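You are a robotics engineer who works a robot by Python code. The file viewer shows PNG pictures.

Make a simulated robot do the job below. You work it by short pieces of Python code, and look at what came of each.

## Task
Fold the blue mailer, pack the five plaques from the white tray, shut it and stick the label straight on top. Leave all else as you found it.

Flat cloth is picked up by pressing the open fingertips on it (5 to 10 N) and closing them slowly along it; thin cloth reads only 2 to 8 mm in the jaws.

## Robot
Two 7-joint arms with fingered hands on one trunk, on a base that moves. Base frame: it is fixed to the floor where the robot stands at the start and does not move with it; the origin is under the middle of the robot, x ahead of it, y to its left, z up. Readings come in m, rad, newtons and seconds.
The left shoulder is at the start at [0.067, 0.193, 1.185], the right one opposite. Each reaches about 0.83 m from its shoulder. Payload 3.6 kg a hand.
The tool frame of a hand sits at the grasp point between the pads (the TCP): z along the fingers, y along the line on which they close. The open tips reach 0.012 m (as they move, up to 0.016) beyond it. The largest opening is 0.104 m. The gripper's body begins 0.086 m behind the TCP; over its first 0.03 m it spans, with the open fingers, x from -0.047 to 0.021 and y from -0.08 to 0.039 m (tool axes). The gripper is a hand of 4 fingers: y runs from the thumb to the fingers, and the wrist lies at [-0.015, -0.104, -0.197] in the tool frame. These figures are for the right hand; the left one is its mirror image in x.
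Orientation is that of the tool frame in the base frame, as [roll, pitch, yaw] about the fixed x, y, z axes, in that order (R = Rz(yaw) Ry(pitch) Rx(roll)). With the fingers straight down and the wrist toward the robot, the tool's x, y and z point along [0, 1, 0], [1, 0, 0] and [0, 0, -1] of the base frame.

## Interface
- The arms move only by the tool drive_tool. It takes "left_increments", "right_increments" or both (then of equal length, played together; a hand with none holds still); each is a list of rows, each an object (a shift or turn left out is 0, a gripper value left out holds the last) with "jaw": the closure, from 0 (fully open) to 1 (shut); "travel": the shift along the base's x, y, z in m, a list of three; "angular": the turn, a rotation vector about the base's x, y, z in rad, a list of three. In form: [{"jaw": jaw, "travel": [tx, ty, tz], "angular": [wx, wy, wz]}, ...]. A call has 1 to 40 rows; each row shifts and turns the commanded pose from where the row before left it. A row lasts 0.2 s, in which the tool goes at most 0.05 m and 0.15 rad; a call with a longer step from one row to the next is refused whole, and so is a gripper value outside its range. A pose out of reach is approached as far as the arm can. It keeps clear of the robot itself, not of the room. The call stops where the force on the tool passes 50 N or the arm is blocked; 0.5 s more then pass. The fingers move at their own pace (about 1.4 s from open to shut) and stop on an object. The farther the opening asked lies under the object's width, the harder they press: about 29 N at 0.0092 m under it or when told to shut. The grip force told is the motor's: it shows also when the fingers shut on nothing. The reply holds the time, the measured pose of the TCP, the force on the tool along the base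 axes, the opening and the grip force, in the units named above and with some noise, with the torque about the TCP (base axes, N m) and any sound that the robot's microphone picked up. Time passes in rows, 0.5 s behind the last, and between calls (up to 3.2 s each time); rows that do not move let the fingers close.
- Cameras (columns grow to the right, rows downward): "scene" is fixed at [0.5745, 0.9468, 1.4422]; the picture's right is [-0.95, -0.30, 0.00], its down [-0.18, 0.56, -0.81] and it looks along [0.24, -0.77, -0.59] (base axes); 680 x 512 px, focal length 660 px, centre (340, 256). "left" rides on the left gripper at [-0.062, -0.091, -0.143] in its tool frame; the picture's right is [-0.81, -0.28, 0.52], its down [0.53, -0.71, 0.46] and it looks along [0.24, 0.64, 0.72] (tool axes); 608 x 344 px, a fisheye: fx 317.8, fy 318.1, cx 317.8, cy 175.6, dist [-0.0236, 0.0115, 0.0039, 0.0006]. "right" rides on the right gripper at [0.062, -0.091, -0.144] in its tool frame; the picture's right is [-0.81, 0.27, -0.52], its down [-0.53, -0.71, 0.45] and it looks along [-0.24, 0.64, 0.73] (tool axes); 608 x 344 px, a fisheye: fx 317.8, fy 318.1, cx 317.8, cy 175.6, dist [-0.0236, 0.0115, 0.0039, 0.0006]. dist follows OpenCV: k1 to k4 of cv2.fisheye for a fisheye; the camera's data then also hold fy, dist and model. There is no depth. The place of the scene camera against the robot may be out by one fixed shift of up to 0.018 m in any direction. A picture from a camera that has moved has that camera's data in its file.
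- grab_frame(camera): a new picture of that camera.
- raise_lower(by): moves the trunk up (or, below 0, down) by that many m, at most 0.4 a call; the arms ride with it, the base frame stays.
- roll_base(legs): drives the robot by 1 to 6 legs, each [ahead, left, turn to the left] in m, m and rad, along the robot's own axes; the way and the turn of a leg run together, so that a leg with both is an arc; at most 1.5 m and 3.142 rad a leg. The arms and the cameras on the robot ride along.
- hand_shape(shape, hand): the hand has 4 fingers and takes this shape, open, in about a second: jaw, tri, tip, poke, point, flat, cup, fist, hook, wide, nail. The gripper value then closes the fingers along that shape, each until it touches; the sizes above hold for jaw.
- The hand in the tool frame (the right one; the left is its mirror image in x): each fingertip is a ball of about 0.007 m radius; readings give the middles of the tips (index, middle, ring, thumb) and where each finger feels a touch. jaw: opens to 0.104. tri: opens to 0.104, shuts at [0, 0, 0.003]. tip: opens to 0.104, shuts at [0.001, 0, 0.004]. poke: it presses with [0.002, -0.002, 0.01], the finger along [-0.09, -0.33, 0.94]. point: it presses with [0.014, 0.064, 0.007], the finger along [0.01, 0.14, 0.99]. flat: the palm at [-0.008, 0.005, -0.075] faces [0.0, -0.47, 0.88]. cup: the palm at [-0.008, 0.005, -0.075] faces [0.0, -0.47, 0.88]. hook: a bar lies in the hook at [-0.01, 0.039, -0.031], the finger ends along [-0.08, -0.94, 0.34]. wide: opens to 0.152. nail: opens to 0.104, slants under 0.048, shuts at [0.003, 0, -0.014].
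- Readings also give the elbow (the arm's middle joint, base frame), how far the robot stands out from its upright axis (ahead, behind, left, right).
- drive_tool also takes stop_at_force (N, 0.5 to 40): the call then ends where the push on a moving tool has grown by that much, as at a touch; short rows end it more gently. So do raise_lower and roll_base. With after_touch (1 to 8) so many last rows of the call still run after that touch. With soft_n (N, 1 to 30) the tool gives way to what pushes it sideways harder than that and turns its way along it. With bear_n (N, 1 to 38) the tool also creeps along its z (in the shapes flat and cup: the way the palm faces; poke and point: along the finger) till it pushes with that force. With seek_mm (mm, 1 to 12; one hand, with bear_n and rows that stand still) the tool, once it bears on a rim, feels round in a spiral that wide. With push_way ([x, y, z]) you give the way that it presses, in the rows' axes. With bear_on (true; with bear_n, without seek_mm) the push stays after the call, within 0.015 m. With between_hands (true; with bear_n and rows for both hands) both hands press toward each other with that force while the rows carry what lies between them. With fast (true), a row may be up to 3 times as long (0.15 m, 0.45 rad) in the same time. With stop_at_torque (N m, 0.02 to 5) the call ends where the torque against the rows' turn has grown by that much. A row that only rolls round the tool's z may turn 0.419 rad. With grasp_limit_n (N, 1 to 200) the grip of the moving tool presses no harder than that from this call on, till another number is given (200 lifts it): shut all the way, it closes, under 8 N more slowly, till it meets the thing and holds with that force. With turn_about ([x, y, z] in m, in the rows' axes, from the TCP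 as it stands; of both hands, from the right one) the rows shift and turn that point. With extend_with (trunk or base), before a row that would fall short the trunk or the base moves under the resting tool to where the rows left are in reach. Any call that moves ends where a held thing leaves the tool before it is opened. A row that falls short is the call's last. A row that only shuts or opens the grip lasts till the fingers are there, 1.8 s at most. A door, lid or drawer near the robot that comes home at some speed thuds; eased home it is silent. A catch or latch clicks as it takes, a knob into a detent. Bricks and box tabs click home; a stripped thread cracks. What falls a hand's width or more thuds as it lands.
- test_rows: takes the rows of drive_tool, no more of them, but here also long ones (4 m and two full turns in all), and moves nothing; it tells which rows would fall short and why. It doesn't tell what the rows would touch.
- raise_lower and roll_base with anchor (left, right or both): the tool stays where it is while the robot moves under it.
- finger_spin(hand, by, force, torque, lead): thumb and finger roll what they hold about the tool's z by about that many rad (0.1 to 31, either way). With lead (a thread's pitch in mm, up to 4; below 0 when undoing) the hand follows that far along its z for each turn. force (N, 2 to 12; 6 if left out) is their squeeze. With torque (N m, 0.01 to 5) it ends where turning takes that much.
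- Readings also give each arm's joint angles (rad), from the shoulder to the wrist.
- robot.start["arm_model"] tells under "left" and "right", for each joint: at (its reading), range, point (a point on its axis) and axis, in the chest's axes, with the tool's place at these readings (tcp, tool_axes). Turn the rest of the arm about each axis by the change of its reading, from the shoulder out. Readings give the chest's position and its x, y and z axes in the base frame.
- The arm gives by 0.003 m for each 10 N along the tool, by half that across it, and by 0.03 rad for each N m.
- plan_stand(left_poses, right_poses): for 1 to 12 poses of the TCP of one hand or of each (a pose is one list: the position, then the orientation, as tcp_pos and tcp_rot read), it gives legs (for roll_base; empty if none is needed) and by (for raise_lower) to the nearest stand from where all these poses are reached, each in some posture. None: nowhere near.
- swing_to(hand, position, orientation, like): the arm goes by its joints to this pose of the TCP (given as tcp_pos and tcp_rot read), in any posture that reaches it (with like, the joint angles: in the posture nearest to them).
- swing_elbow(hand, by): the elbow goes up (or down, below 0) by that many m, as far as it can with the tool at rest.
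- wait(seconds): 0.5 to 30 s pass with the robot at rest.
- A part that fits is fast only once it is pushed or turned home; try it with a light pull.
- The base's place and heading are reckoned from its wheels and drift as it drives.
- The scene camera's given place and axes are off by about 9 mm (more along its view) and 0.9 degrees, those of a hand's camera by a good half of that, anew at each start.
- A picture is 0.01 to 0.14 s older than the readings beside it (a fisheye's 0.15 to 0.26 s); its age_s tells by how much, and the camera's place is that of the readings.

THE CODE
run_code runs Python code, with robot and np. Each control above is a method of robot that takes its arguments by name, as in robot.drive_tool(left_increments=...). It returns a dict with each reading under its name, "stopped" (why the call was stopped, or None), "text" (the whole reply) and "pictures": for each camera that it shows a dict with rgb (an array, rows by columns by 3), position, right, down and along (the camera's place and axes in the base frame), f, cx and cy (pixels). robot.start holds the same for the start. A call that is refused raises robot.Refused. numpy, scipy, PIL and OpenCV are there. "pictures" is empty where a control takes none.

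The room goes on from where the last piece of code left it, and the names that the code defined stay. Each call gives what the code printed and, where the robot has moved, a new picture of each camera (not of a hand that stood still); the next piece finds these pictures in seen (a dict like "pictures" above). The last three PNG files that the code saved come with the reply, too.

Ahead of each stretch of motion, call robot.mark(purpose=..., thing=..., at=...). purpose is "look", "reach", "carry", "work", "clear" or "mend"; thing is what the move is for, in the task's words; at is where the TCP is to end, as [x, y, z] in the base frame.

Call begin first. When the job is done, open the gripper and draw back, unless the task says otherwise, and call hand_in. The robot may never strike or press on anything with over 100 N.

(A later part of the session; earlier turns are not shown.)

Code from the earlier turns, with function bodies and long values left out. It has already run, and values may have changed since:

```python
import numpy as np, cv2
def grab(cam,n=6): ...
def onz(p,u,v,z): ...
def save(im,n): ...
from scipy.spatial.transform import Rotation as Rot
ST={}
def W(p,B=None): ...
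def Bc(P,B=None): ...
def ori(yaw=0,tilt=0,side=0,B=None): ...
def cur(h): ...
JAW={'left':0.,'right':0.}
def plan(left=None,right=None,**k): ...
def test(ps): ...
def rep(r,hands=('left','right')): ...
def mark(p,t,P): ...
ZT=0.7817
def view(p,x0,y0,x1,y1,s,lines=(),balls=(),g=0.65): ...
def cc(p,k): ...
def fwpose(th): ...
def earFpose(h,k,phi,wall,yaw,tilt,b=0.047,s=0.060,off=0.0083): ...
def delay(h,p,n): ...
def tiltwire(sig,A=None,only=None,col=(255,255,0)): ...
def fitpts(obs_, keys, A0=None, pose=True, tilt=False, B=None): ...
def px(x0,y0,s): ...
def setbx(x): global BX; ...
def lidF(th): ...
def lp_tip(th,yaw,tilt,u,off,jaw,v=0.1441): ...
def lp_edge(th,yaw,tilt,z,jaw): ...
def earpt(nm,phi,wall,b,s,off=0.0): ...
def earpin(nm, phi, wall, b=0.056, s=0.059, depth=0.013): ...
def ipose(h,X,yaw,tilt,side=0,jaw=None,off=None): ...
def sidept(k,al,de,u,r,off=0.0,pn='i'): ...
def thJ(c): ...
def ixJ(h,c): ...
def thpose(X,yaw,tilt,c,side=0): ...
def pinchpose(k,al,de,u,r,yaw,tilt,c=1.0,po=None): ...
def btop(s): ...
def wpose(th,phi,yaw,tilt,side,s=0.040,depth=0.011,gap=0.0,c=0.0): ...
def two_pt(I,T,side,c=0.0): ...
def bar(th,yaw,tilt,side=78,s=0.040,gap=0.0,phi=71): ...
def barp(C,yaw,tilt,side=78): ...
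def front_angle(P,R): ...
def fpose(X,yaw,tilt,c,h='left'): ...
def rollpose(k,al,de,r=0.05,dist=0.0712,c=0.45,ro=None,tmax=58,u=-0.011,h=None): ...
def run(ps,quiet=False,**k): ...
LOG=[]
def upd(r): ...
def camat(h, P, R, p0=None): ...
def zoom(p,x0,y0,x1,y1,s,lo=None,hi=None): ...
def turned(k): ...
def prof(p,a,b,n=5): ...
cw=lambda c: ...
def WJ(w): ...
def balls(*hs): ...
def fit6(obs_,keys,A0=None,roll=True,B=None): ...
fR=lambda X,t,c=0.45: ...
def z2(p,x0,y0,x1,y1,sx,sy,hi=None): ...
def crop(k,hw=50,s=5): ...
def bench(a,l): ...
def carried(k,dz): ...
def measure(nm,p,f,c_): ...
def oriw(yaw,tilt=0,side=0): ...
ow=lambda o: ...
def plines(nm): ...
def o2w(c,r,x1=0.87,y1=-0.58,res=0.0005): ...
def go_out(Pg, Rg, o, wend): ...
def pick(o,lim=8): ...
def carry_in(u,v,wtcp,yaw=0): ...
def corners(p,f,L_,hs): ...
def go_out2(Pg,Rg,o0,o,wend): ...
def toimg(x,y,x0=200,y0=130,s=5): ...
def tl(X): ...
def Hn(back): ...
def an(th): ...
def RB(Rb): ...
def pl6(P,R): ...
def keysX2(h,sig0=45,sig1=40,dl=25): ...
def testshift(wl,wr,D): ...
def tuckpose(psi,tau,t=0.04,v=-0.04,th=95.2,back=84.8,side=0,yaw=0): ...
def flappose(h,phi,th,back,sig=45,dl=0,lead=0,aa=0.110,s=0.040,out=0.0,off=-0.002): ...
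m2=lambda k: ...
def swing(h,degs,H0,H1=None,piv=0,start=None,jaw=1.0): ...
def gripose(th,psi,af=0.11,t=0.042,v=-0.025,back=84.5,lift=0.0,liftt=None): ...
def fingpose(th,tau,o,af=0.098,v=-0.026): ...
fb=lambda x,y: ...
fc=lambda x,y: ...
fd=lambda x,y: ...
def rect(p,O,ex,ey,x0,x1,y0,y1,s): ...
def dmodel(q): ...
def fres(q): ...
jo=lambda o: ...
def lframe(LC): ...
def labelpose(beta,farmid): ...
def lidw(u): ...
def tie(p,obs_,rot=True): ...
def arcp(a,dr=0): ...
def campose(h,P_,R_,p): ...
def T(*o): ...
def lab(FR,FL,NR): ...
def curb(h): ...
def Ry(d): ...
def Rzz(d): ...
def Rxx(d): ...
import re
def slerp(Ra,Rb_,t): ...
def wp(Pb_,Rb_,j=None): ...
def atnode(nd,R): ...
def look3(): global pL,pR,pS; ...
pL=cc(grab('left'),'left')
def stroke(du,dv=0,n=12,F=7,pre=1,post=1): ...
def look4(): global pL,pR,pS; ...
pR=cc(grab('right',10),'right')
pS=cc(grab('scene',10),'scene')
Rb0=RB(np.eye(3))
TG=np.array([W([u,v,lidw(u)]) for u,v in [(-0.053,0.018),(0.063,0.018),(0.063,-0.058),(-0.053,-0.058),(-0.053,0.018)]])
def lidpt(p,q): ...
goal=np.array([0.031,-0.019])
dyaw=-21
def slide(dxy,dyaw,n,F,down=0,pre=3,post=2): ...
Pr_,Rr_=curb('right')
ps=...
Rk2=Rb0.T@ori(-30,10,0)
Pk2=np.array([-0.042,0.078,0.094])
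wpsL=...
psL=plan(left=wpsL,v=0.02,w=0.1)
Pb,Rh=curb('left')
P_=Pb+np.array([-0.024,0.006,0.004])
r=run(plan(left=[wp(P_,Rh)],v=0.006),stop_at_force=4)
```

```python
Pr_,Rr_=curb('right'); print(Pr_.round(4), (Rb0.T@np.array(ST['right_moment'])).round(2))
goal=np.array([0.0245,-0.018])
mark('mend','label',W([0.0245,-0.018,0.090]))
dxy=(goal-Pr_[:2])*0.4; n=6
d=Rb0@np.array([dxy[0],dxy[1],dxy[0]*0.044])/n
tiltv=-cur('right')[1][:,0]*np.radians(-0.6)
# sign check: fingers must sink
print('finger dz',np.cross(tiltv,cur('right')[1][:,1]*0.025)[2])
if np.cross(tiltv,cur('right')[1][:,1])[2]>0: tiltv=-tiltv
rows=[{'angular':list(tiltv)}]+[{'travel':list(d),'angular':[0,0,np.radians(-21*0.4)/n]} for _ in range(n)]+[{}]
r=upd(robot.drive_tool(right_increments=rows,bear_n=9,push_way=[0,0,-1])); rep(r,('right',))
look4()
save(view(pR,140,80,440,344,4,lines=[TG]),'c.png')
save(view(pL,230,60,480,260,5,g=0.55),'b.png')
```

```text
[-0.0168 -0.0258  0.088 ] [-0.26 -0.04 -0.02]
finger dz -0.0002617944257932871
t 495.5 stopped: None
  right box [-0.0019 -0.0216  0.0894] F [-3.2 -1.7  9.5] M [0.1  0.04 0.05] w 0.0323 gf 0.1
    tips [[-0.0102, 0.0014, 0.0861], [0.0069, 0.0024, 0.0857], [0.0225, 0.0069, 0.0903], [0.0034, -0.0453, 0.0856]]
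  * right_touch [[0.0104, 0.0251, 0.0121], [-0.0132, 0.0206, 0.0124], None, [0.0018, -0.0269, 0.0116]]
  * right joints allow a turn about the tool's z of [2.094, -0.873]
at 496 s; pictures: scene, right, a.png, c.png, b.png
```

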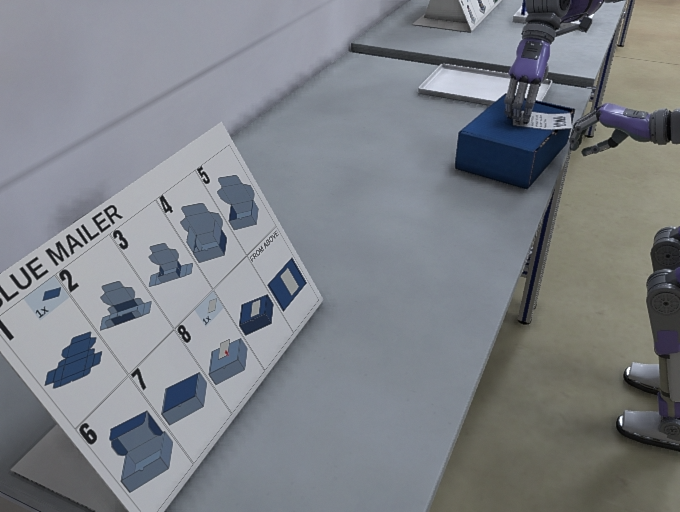

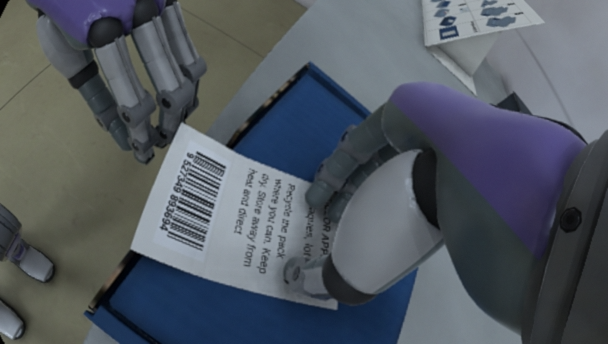

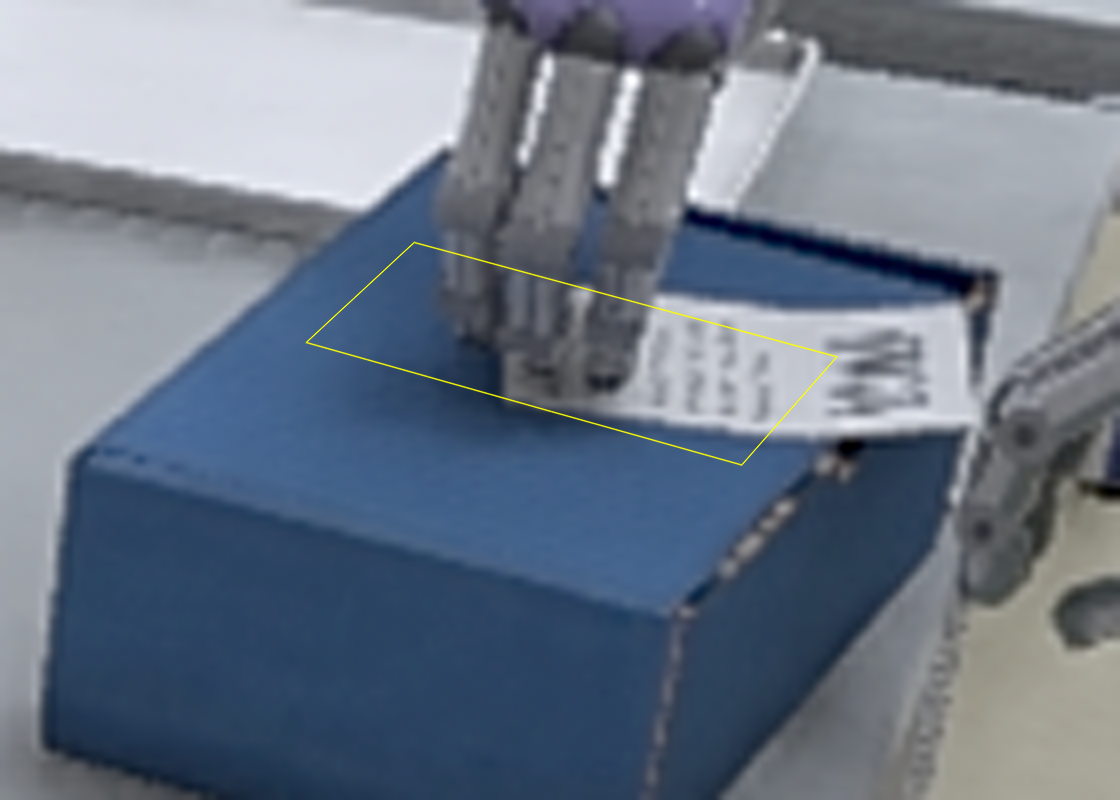

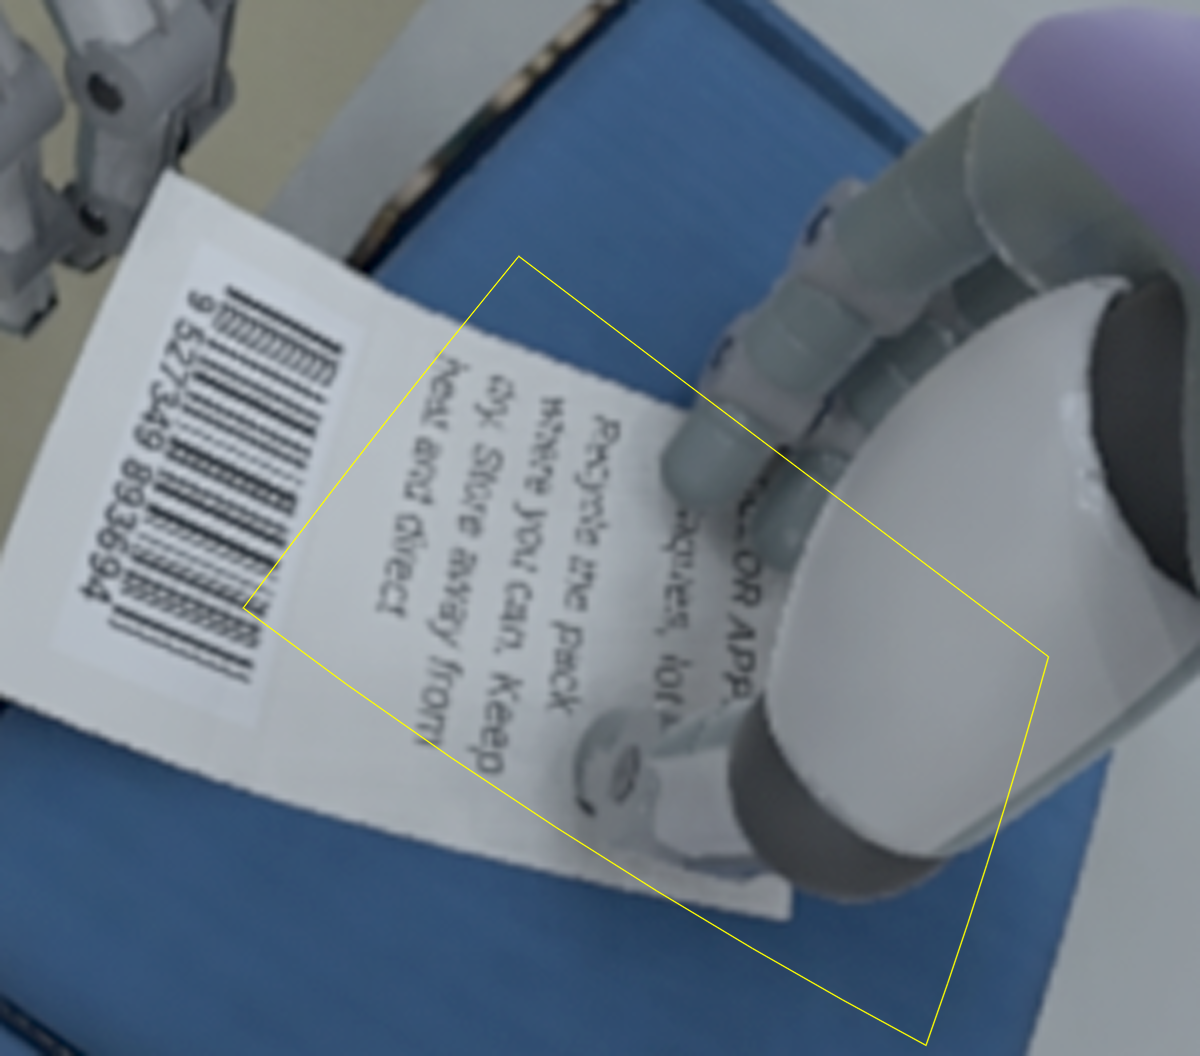

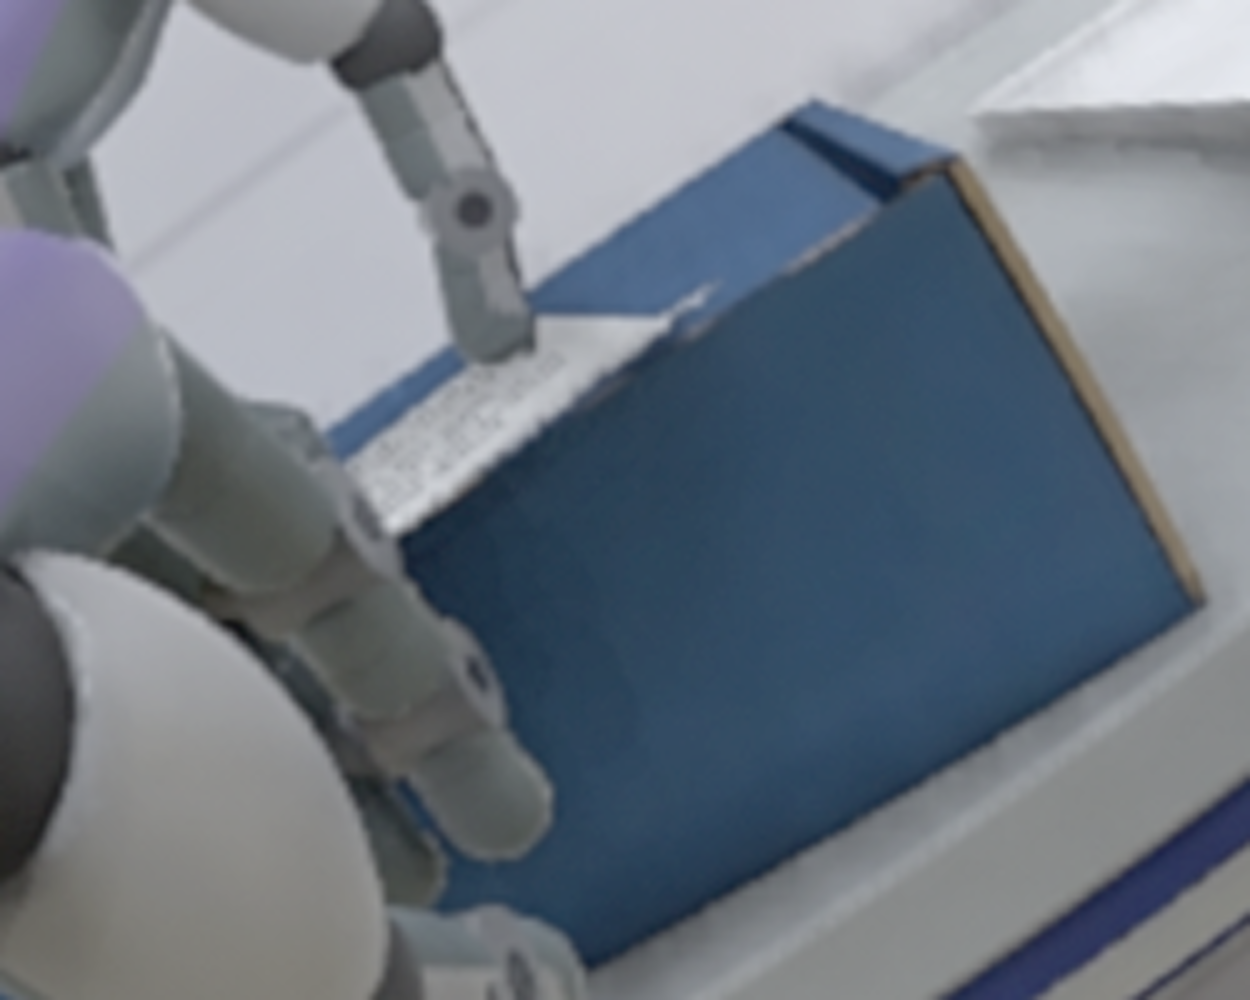

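```python
def g(t,k):
    m=re.search(re.escape(k)+r': (.*)',t); return m.group(1) if m else None
for t in LOG:
    ts=g(t,'time_s')
    if ts and 412<float(ts)<449:
        R=Rot.from_euler('xyz',eval(g(t,'left_tcp_rot'))).as_matrix()
        print(ts,g(t,'left_shape'),g(t,'left_tcp_pos'),'z',R[:,2].round(2),'y',R[:,1].round(2),'F',g(t,'left_force'),'w',g(t,'left_gripper_width'),'gf',g(t,'left_finger_force'),'touch',g(t,'left_touch'), 'STOP' if 'stopped in' in t else '')
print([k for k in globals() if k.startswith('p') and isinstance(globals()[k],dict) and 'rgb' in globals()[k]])
```

```text
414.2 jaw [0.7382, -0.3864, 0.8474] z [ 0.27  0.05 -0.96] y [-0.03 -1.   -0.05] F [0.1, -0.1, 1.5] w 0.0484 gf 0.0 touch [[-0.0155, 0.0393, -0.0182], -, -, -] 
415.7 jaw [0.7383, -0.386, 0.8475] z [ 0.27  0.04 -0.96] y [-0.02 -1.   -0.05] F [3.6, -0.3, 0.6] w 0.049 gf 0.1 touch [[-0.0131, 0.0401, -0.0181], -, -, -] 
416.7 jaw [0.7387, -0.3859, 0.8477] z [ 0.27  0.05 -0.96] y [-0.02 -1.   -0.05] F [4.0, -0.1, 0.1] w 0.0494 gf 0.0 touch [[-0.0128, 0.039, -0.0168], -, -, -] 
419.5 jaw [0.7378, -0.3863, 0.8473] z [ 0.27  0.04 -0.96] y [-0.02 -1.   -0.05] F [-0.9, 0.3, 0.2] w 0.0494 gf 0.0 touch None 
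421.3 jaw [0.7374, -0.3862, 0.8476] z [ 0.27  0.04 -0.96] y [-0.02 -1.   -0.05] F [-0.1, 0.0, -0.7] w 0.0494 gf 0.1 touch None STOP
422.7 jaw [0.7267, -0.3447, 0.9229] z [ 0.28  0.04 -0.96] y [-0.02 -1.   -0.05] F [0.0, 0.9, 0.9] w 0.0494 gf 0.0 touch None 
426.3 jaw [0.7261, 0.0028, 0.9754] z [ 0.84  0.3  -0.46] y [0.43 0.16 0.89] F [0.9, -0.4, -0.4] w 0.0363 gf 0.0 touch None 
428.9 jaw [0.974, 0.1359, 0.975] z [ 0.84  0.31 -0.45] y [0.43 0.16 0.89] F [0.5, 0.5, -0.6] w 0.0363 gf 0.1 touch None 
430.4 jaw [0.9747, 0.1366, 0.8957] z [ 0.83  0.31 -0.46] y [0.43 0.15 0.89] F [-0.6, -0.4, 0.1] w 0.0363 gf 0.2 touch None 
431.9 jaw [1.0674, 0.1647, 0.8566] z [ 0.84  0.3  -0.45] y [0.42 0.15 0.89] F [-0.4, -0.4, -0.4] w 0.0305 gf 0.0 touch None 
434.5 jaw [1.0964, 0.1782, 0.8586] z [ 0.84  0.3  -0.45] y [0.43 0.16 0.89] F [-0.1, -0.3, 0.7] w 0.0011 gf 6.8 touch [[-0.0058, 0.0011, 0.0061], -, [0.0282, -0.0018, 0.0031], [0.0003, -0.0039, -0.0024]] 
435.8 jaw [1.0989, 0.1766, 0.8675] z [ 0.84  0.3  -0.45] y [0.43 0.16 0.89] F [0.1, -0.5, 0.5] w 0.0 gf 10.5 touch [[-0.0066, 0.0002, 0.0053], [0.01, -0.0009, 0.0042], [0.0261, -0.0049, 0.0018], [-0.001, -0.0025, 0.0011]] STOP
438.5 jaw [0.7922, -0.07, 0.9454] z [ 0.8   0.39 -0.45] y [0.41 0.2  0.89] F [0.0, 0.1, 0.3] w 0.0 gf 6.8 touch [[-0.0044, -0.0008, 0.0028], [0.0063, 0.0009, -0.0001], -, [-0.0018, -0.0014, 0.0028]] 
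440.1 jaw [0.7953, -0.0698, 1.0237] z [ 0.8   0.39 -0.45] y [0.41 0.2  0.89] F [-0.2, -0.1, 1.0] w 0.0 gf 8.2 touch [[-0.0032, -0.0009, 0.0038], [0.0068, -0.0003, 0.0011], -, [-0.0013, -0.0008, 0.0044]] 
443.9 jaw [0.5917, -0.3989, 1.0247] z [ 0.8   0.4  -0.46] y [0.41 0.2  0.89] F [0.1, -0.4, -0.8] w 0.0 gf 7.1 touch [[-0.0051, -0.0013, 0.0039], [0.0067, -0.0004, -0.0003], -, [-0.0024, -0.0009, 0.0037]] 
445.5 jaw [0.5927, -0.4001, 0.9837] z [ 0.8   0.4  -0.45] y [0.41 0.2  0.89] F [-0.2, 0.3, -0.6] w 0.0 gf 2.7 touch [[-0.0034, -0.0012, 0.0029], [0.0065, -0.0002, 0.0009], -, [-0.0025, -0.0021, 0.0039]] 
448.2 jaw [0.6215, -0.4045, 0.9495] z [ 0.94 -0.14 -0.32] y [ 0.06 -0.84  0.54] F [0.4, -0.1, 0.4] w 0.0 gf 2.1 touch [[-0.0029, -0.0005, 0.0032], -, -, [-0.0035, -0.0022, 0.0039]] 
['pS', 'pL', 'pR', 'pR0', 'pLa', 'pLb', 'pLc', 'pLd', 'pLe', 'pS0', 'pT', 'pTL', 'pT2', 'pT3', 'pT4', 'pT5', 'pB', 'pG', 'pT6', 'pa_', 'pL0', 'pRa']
at 496 s; pictures: none, as the robot has not moved
```

```python
a=px(140,80,4); b=px(230,60,5); s_=px(450,75,8)
save(view(pR,70,100,250,344,4),'c.png')
for nm,o in [('near left',[(pR,a(168,170)),(pS,s_(975,422))]),('near right',[(pR,(130,248)),(pL,b(715,285))]),('near right s',[(pR,(130,248)),(pS,s_(963,303))])]:
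    r=T(*o); print(nm,Bc(r[0]).round(4),r[1])
for w_ in (0.082,0.086,0.090): print(w_,Bc(onz(pR,*a(168,170),ZT+w_)).round(4),Bc(onz(pR,130,248,ZT+w_)).round(4))
for nm,q in [('far right',(790,918)),('right edge',(260,795)),('left edge',(500,340)),('left edge',(685,405)),('hinge',(1110,755)),('hinge',(1028,1050)),('lid front',(380,270)),('lid front',(635,2))]:
    print(nm,lidpt(pR,a(*q)).round(4))
for q in [(352,255),(595,5)]: print('front wall outer',Bc(onz(pR,*a(*q),ZT+0.080)).round(4))
print('bottom right corner',Bc(onz(pL,*b(1205,603),ZT)).round(4),'bench edge',Bc(onz(pL,*b(1245,625),ZT)).round(4),Bc(onz(pL,*b(800,925),ZT)).round(4))
for t in LOG:
    if g(t,'left_shape') in('tip','nail') : print('L',g(t,'left_shape'),g(t,'left_gripper_width'),g(t,'left_fingertips'))
    elif g(t,'right_shape') in('tip',) : print('R',g(t,'right_shape'),g(t,'right_gripper_width'),g(t,'right_fingertips'))
```

```text
near left [-0.0993 -0.0184  0.0846] [0.0005, 0.0005]
near right [-0.0746 -0.0881  0.0831] [0.0018, 0.0018]
near right s [-0.0744 -0.0901  0.0837] [0.0001, 0.0001]
0.082 [-0.1007 -0.0166  0.082 ] [-0.0747 -0.0897  0.082 ]
0.086 [-0.0993 -0.0193  0.086 ] [-0.074  -0.0905  0.086 ]
0.09 [-0.098  -0.0221  0.09  ] [-0.0734 -0.0912  0.09  ]
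far right [ 0.0335 -0.051   0.0795]
right edge [-0.0378 -0.0771  0.0764]
left edge [-0.0471  0.0021  0.076 ]
left edge [-0.0172  0.0141  0.0773]
hinge [0.0824 0.008  0.0817]
hinge [ 0.0823 -0.0506  0.0817]
lid front [-0.0683 -0.0012  0.0751]
lid front [-0.0685  0.0917  0.0751]
front wall outer [-0.0723 -0.006   0.08  ]
front wall outer [-0.073   0.0762  0.08  ]
bottom right corner [-0.0719 -0.1244  0.    ] bench edge [-0.0845 -0.1265  0.    ] [-0.0912 -0.0467  0.    ]
at 496 s; pictures: c.png
```

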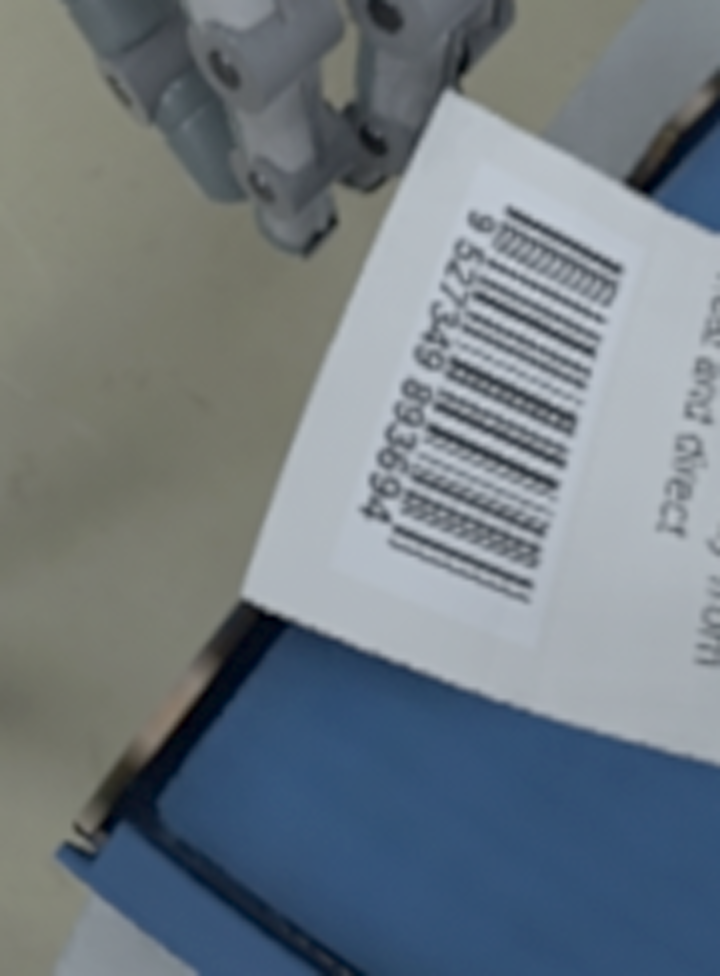

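```python
Pr_,Rr_=curb('right'); Pb,Rh=curb('left')
Rhold=ori(90,28,0); Phold=np.array([0.0,-0.091,0.097])
Rp=Rb0.T@ori(20,65,0); e_=np.array([np.cos(np.radians(20)),np.sin(np.radians(20)),0])
Ppin=np.array([-0.0775,-0.042,0.099])
Pst=Ppin-e_*0.055+np.array([0,0,0.002])
print(Rp.T.round(2),Pst)
wR=[wp(Pr_+np.array([0,-0.003,0.010]),Rr_,JAW['right']),(W([0.0,-0.075,0.110]),ori(92,20,0),ow(0.008)),(W(Phold),Rhold,ow(0.005))]
wL=[wp(np.array([-0.137,-0.042,0.075]),slerp(Rh,Rp,0.55)),wp(Pst,Rp)]
ps=plan(left=wL,right=wR,v=0.018,w=0.1); test(ps)
Rpeel=Rb0.T@ori(20,35,0)
test(plan(left=wL+[wp(Ppin,Rp),wp(np.array([-0.025,-0.024,0.175]),Rpeel),wp(np.array([-0.015,-0.015,0.16]),Rb0.T@ori(0,60,0)),wp(np.array([-0.033,-0.015,0.105]),Rb0.T@ori(0,65,0))],v=0.03))
```

```text
[[-0.34  0.94  0.  ]
 [ 0.4   0.14  0.91]
 [ 0.85  0.31 -0.42]] [-0.1292 -0.0608  0.101 ]
{'left': 8, 'right': 8} every row is in reach
left fingertips at the last pose, as now bent (base frame): [[0.463, -0.39, 0.889], [0.462, -0.373, 0.889], [0.459, -0.357, 0.892], [0.452, -0.385, 0.869]]
right fingertips at the last pose, as now bent (base frame): [[0.572, -0.425, 0.884], [0.588, -0.43, 0.883], [0.605, -0.435, 0.888], [0.568, -0.469, 0.863]]
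{'left': 18} left hand would fall short: row 10, 11 (row 10: joint 4 at its end (1 is at the shoulder); short by 0.007 m and 0.035 rad; another posture of the arm reaches the last pose; with extend_with the robot looks for a place from which the rows are in reach)
left fingertips at the last pose, as now bent (base frame): [[0.566, -0.375, 0.893], [0.571, -0.358, 0.893], [0.573, -0.342, 0.896], [0.557, -0.366, 0.873]]
at 496 s; pictures: scene
```

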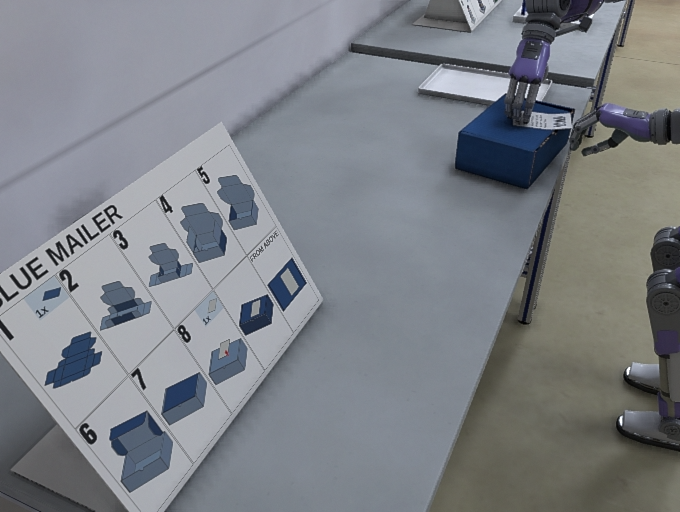

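```python
mark('mend','label',W(Pst))
r=run(ps)
if not r['stopped']:
    mark('mend','blue mailer',W(Phold-np.array([0,0,0.004])))
    r=upd(robot.drive_tool(right_increments=[{'travel':[0,0,-0.002]}]+[{} for _ in range(4)],bear_n=9,push_way=[0,0,-1],bear_on=True)); rep(r,('right',))
    mark('mend','label',W(Ppin))
    r=upd(robot.hand_shape(shape='tip',hand='left')); JAW['left']=0.0; rep(r,('left',)); print(ST['left_fingertips'],ST['right_force'])
pR=cc(grab('right'),'right'); pS=cc(grab('scene'),'scene'); pL=cc(grab('left'),'left')
save(view(pL,0,0,608,344,2,balls=balls('left'),g=0.55),'b.png')
save(view(pR,0,0,608,344,2,lines=[TG],balls=balls('left')),'c.png')
save(view(pS,450,50,630,190,6,lines=[TG],balls=balls('left')),'a.png')
```

```text
t 497.6 stopped: None
  left box [-0.1304 -0.063   0.0987] F [-0.6 -0.5 -0.7] M [-0.03  0.02  0.  ] w 0.0082 gf 0.0
    tips [[-0.1202, -0.0654, 0.1072], [-0.1265, -0.0498, 0.1066], [-0.1338, -0.0353, 0.1096], [-0.1323, -0.0633, 0.0862]]
  right box [-0.001  -0.0938  0.0942] F [-0.3 -0.4  0.1] M [ 0.02 -0.    0.  ] w 0.0078 gf 0.0
    tips [[-0.0076, -0.0845, 0.0948], [0.0091, -0.0835, 0.0944], [0.0268, -0.0857, 0.0991], [-0.0006, -0.1005, 0.0881]]
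  * left joints allow a turn about the tool's z of [1.222, -0.524]
  * right joints allow a turn about the tool's z of [2.443, -2.793]
t 499.1 stopped: None
  right box [-0.0008 -0.0946  0.0913] F [-0.1 -1.5 10.9] M [-0.03  0.02 -0.02] w 0.0054 gf 0.0
    tips [[-0.0073, -0.0848, 0.0925], [0.0093, -0.0843, 0.0915], [0.0268, -0.0852, 0.0965], [-0.0006, -0.1003, 0.0862]]
  * left_mean force [-0.05, -0.08, 0.16]
  * right_mean force [-0.65, -2.45, 8.62]
  * right_still pressing with 9
  * right_touch [None, None, None, [0.0036, -0.0103, 0.0119]]
  * right joints allow a turn about the tool's z of [2.269, -2.793]
t 500.0 stopped: None
  left box [-0.1307 -0.0629  0.0986] F [-0.   0.1  0.7] M [0.01 0.02 0.02] w 0.094 gf 0.1
    tips [[-0.1049, -0.0552, 0.1471], [-0.1736, -0.0688, 0.1119], [-0.1851, -0.0555, 0.1138], [-0.1514, -0.0709, 0.045]]
  * right_still pressing with 9
  * right_touch [None, None, None, [0.0038, -0.0109, 0.0111]]
[[-0.0015, 0.0553, 0.0041], [0.009, -0.0057, -0.044], [0.0254, -0.0066, -0.0505], [-0.0004, -0.0579, 0.0024]] [-0.5, 1.2, 10.6]
at 500 s; pictures: scene, right, left, b.png, c.png, a.png
```

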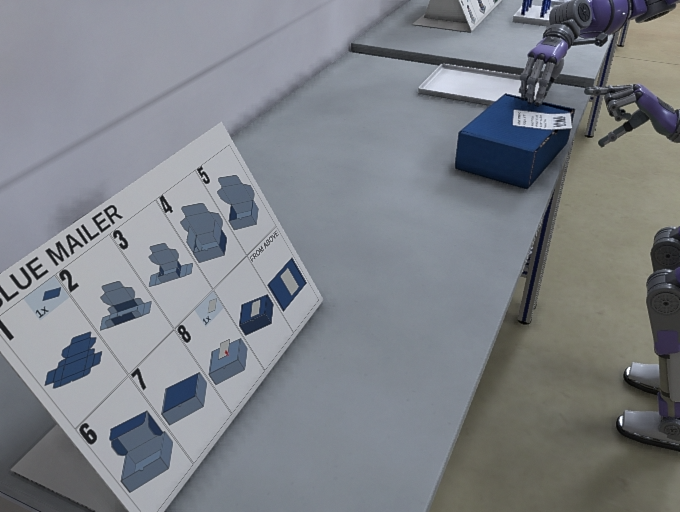

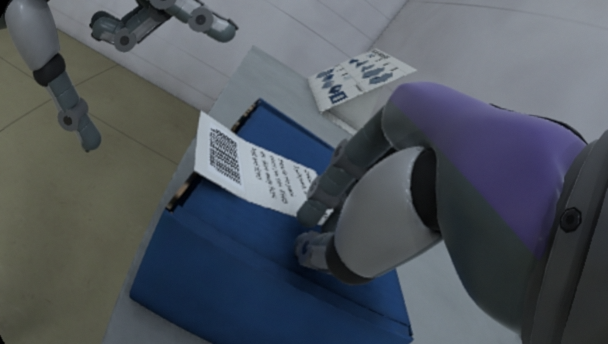

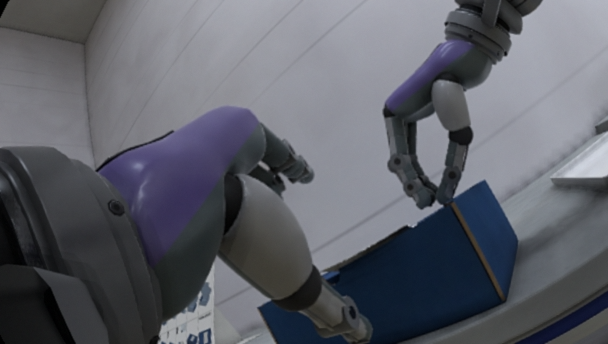

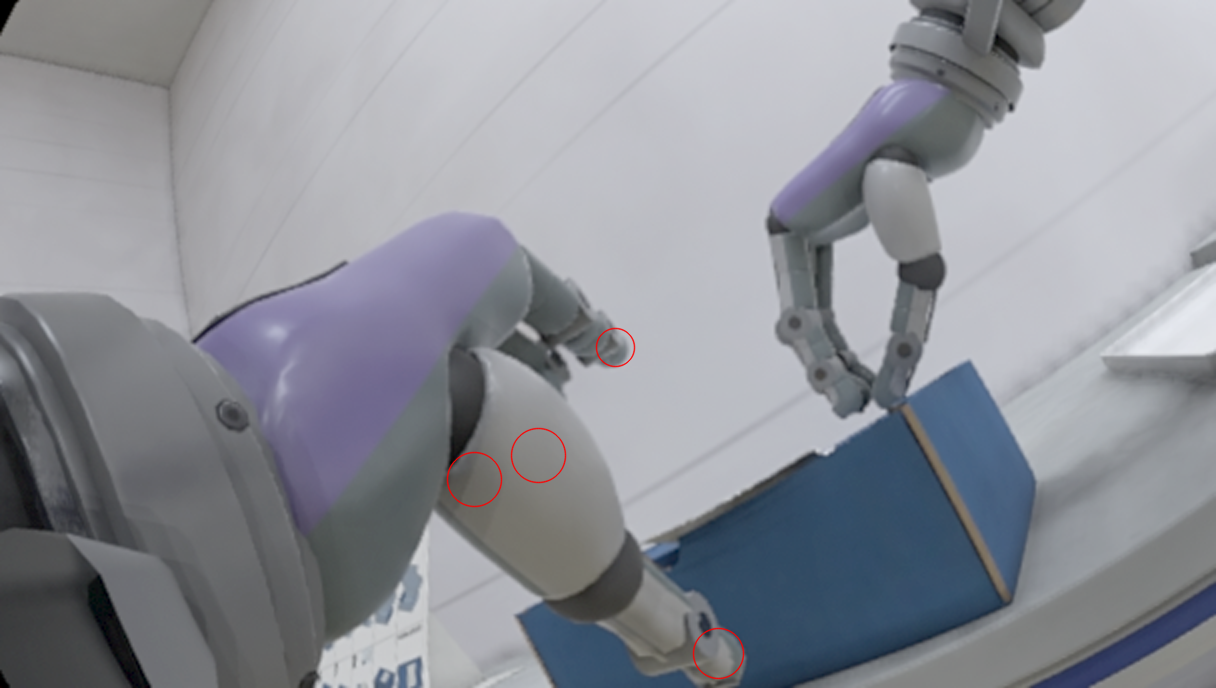

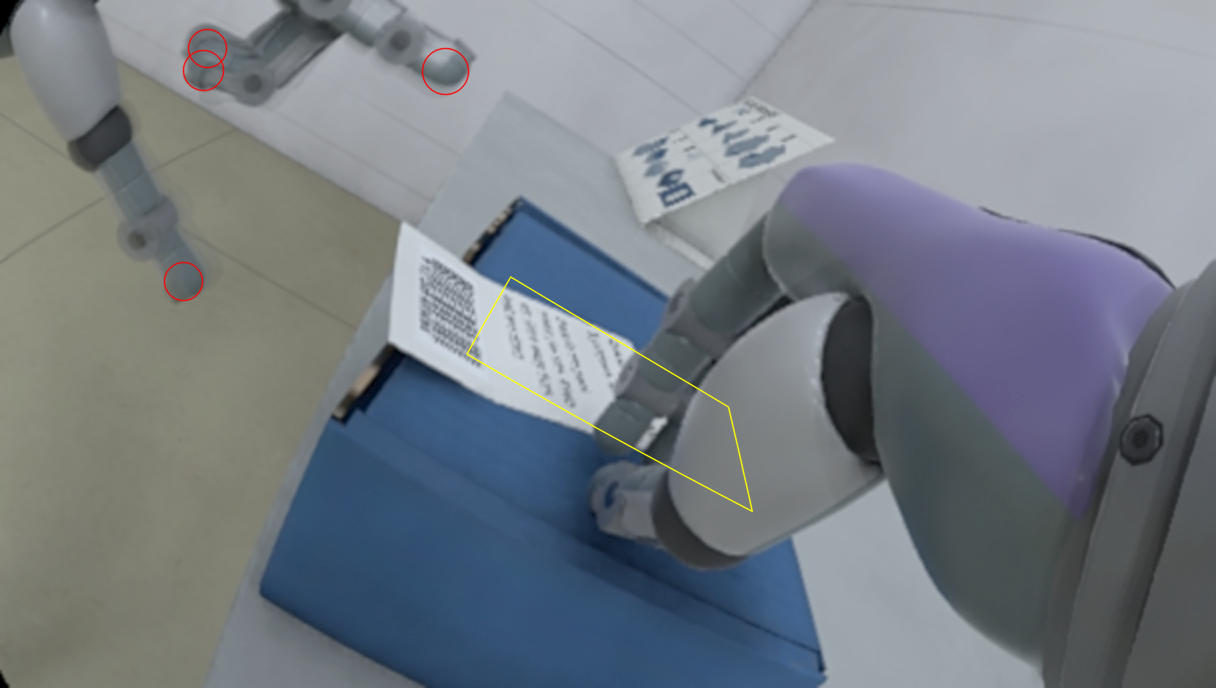

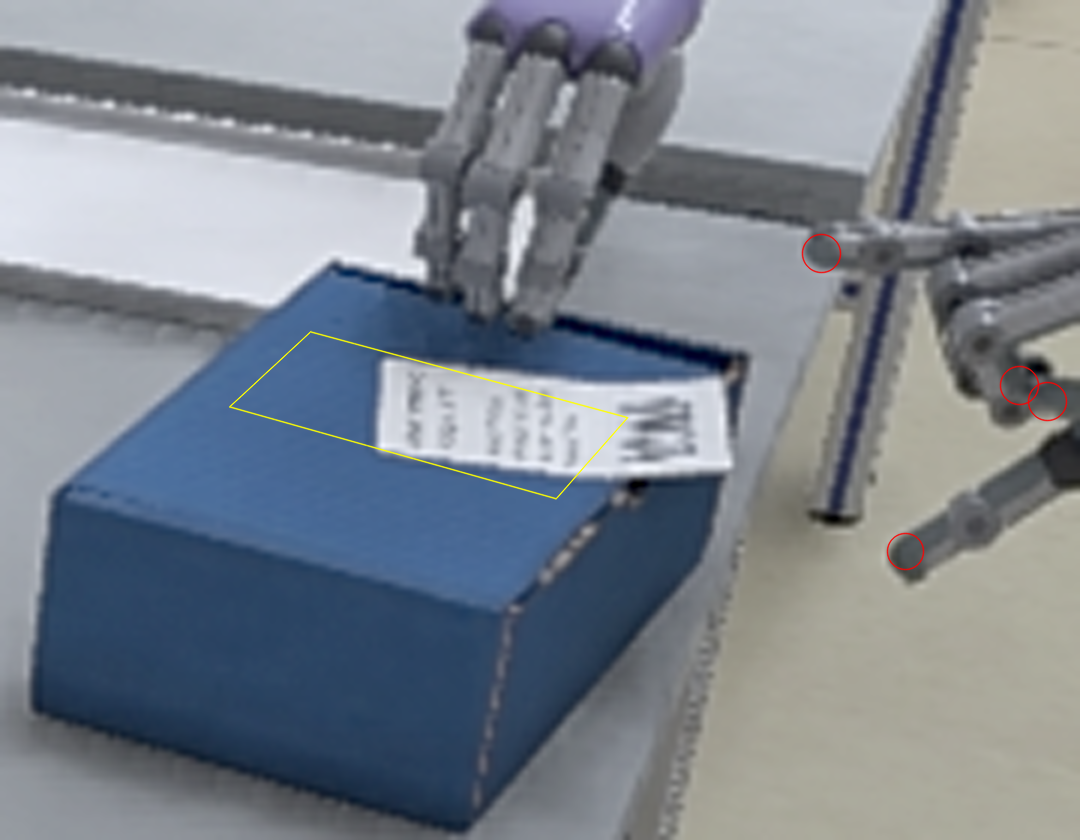

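```python
P_=np.array([-0.0815,-0.0435,0.0965])
ps=plan(left=[wp(P_-e_*0.02,Rp,jo(0.036)),wp(P_,Rp,jo(0.032))],v=0.007)
r=run(ps,grasp_limit_n=5)
def look5():
    global pR,pS,pL
    pR=cc(grab('right'),'right'); pS=cc(grab('scene'),'scene'); pL=cc(grab('left'),'left')
    save(view(pL,260,160,460,320,5,g=0.55),'b.png')
    save(view(pR,90,0,370,250,4,lines=[TG]),'c.png')
    save(view(pS,460,50,630,170,6,lines=[TG]),'a.png')
look5(); print(ST['left_fingertips'])
```

```text
t 502.7 stopped: None
  left box [-0.0795 -0.0427  0.0955] F [-0.9 -0.1  0. ] M [ 0.01  0.   -0.01] w 0.0339 gf 0.1
    tips [[-0.0668, -0.0379, 0.1152], [-0.1248, -0.0491, 0.1121], [-0.1374, -0.0364, 0.1124], [-0.0865, -0.0454, 0.0729]]
  * right_still pressing with 9
  * right_touch [None, None, None, [0.0034, -0.0148, 0.0122]]
  * left joints allow a turn about the tool's z of [1.745, -1.396]
[[0.0002, 0.0236, 0.004], [0.0093, -0.0038, -0.0476], [0.0255, -0.0067, -0.0546], [-0.0002, -0.0237, 0.0027]]
at 503 s; pictures: scene, left, b.png, c.png, a.png
```

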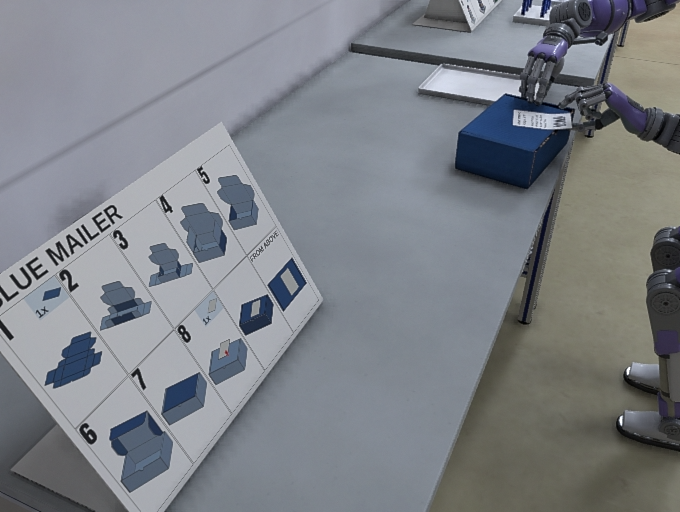

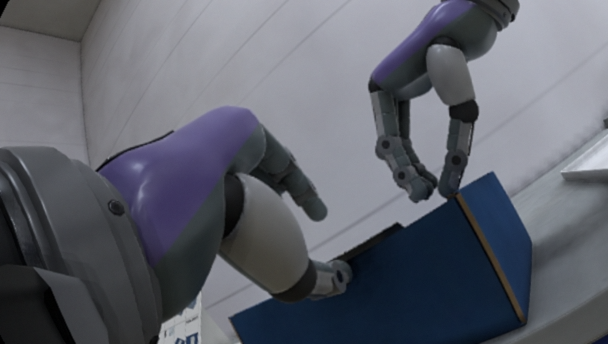

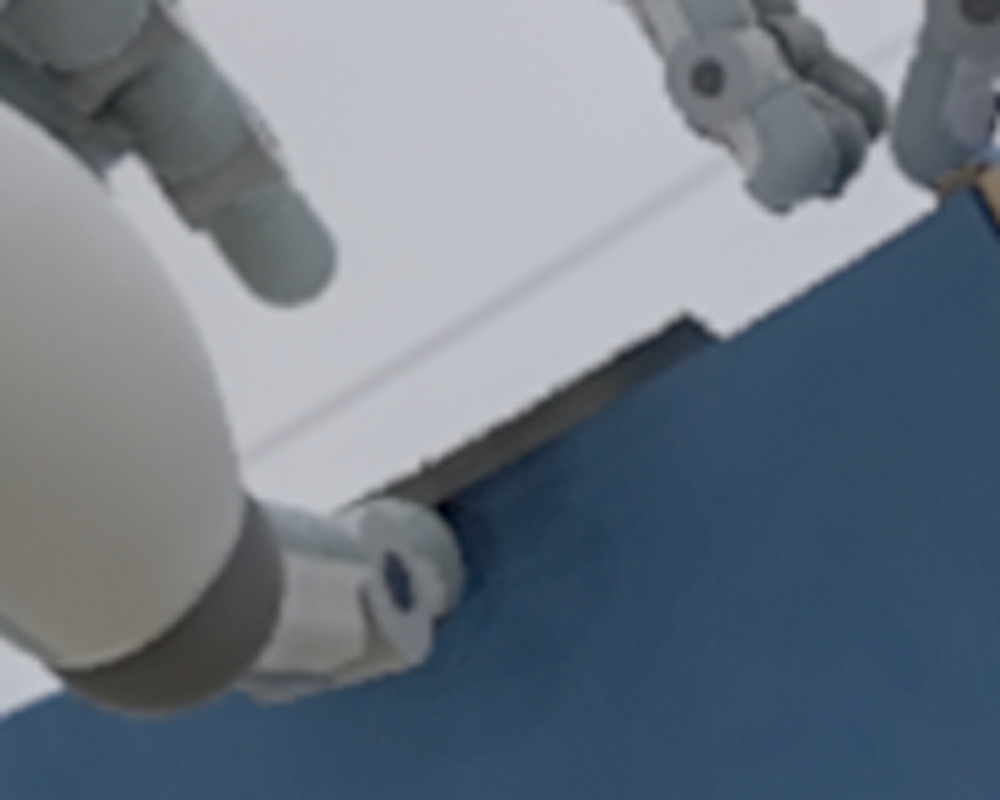

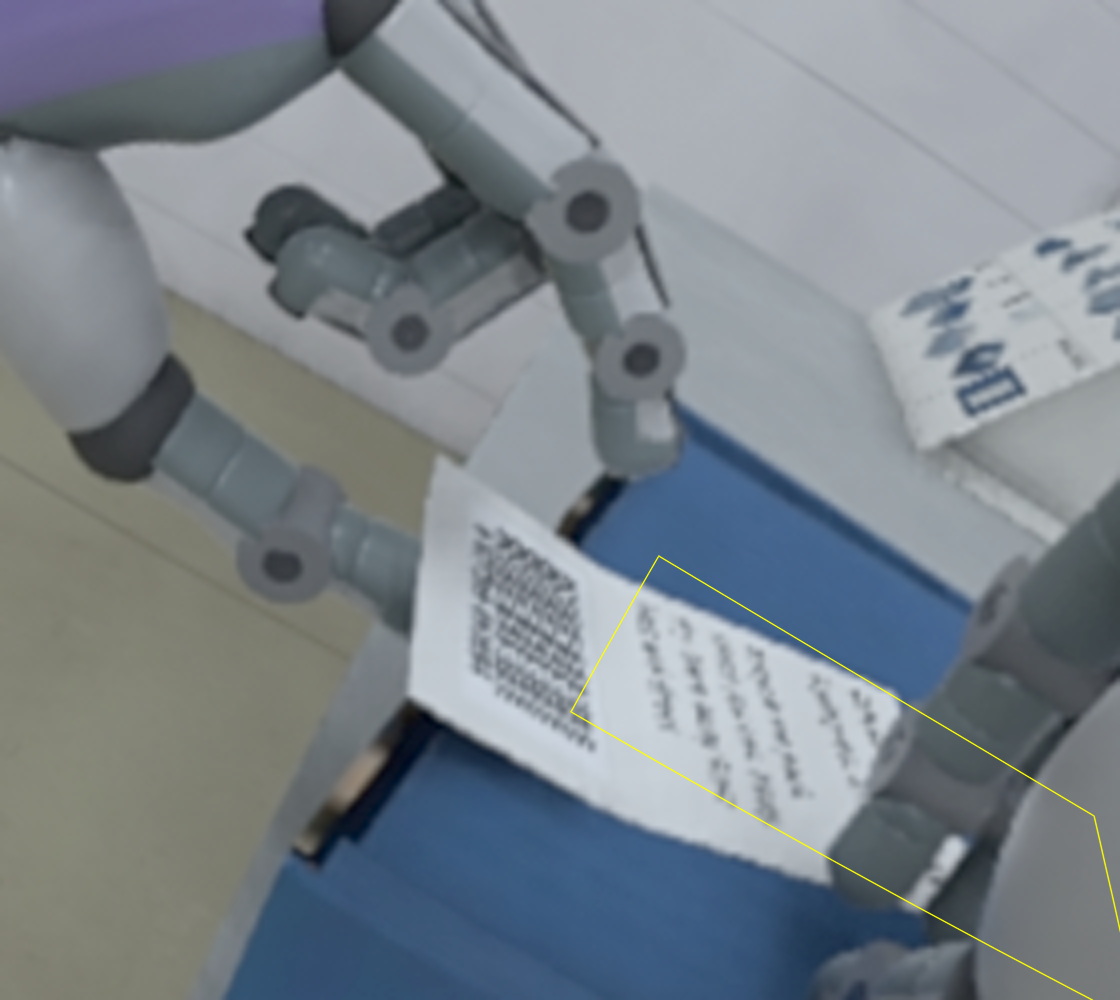

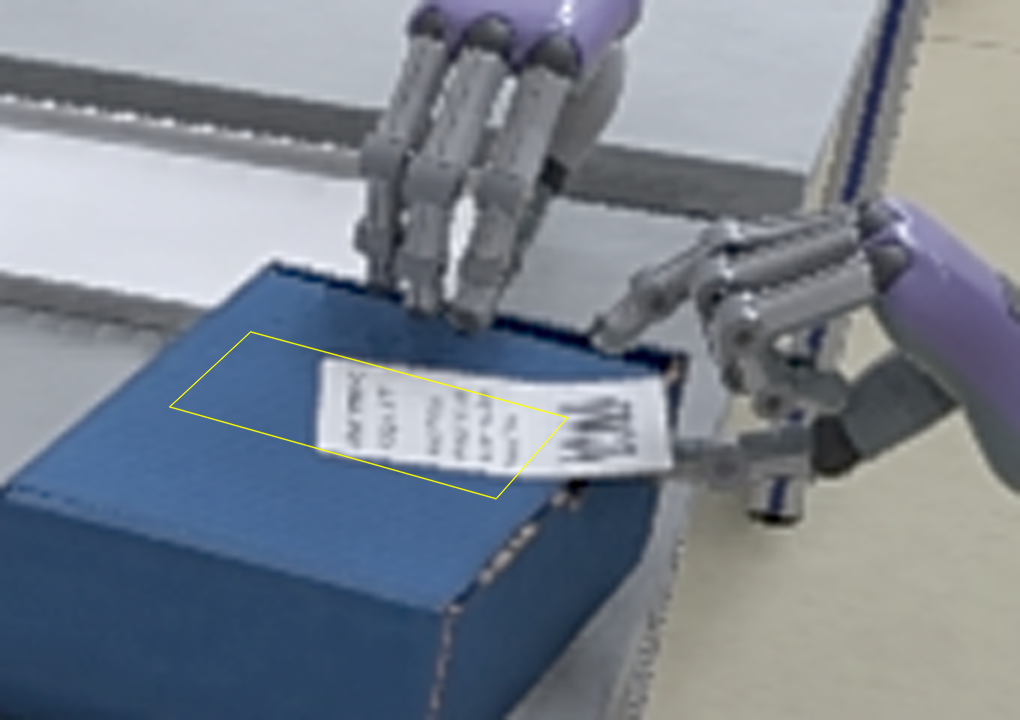

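```python
mark('mend','label',W([-0.0715,-0.0398,0.103]))
ps=plan(left=[wp(np.array([-0.0805,-0.043,0.1025]),Rp,jo(0.018)),wp(np.array([-0.0715,-0.0398,0.1035]),Rp,jo(0.012))],v=0.0025)
r=run(ps,grasp_limit_n=5,quiet=True)
if not r['stopped']:
    r=upd(robot.drive_tool(left_increments=[{'jaw':1.0},{}],grasp_limit_n=5)); JAW['left']=1.0
rep(r,('left',))
look5(); print(ST['left_fingertips'])
```

```text
t 506.8 stopped: None
  left box [-0.0719 -0.0408  0.1059] F [-2.2  0.2  0.4] M [-0.02  0.01  0.  ] w 0.0 gf 5.1
    tips [[-0.0665, -0.0404, 0.1076], [-0.1181, -0.0483, 0.1227], [-0.1324, -0.0358, 0.1248], [-0.073, -0.0409, 0.0971]]
  * left_mean force [-1.04, -0.07, 0.08]
  * left_touch [[-0.0025, -0.0002, -0.0022], None, None, [-0.0001, -0.0048, 0.0059]]
  * right_mean force [-0.67, 0.47, 7.83]
  * right_still pressing with 9
  * right_touch [None, None, None, [0.0036, -0.0126, 0.0121]]
  * left joints allow a turn about the tool's z of [1.571, -1.396]
[[-0.0015, 0.0038, 0.004], [0.0086, -0.0045, -0.0488], [0.0252, -0.0065, -0.058], [0.0003, -0.0084, 0.0028]]
at 507 s; pictures: scene, left, b.png, c.png, a.png
```

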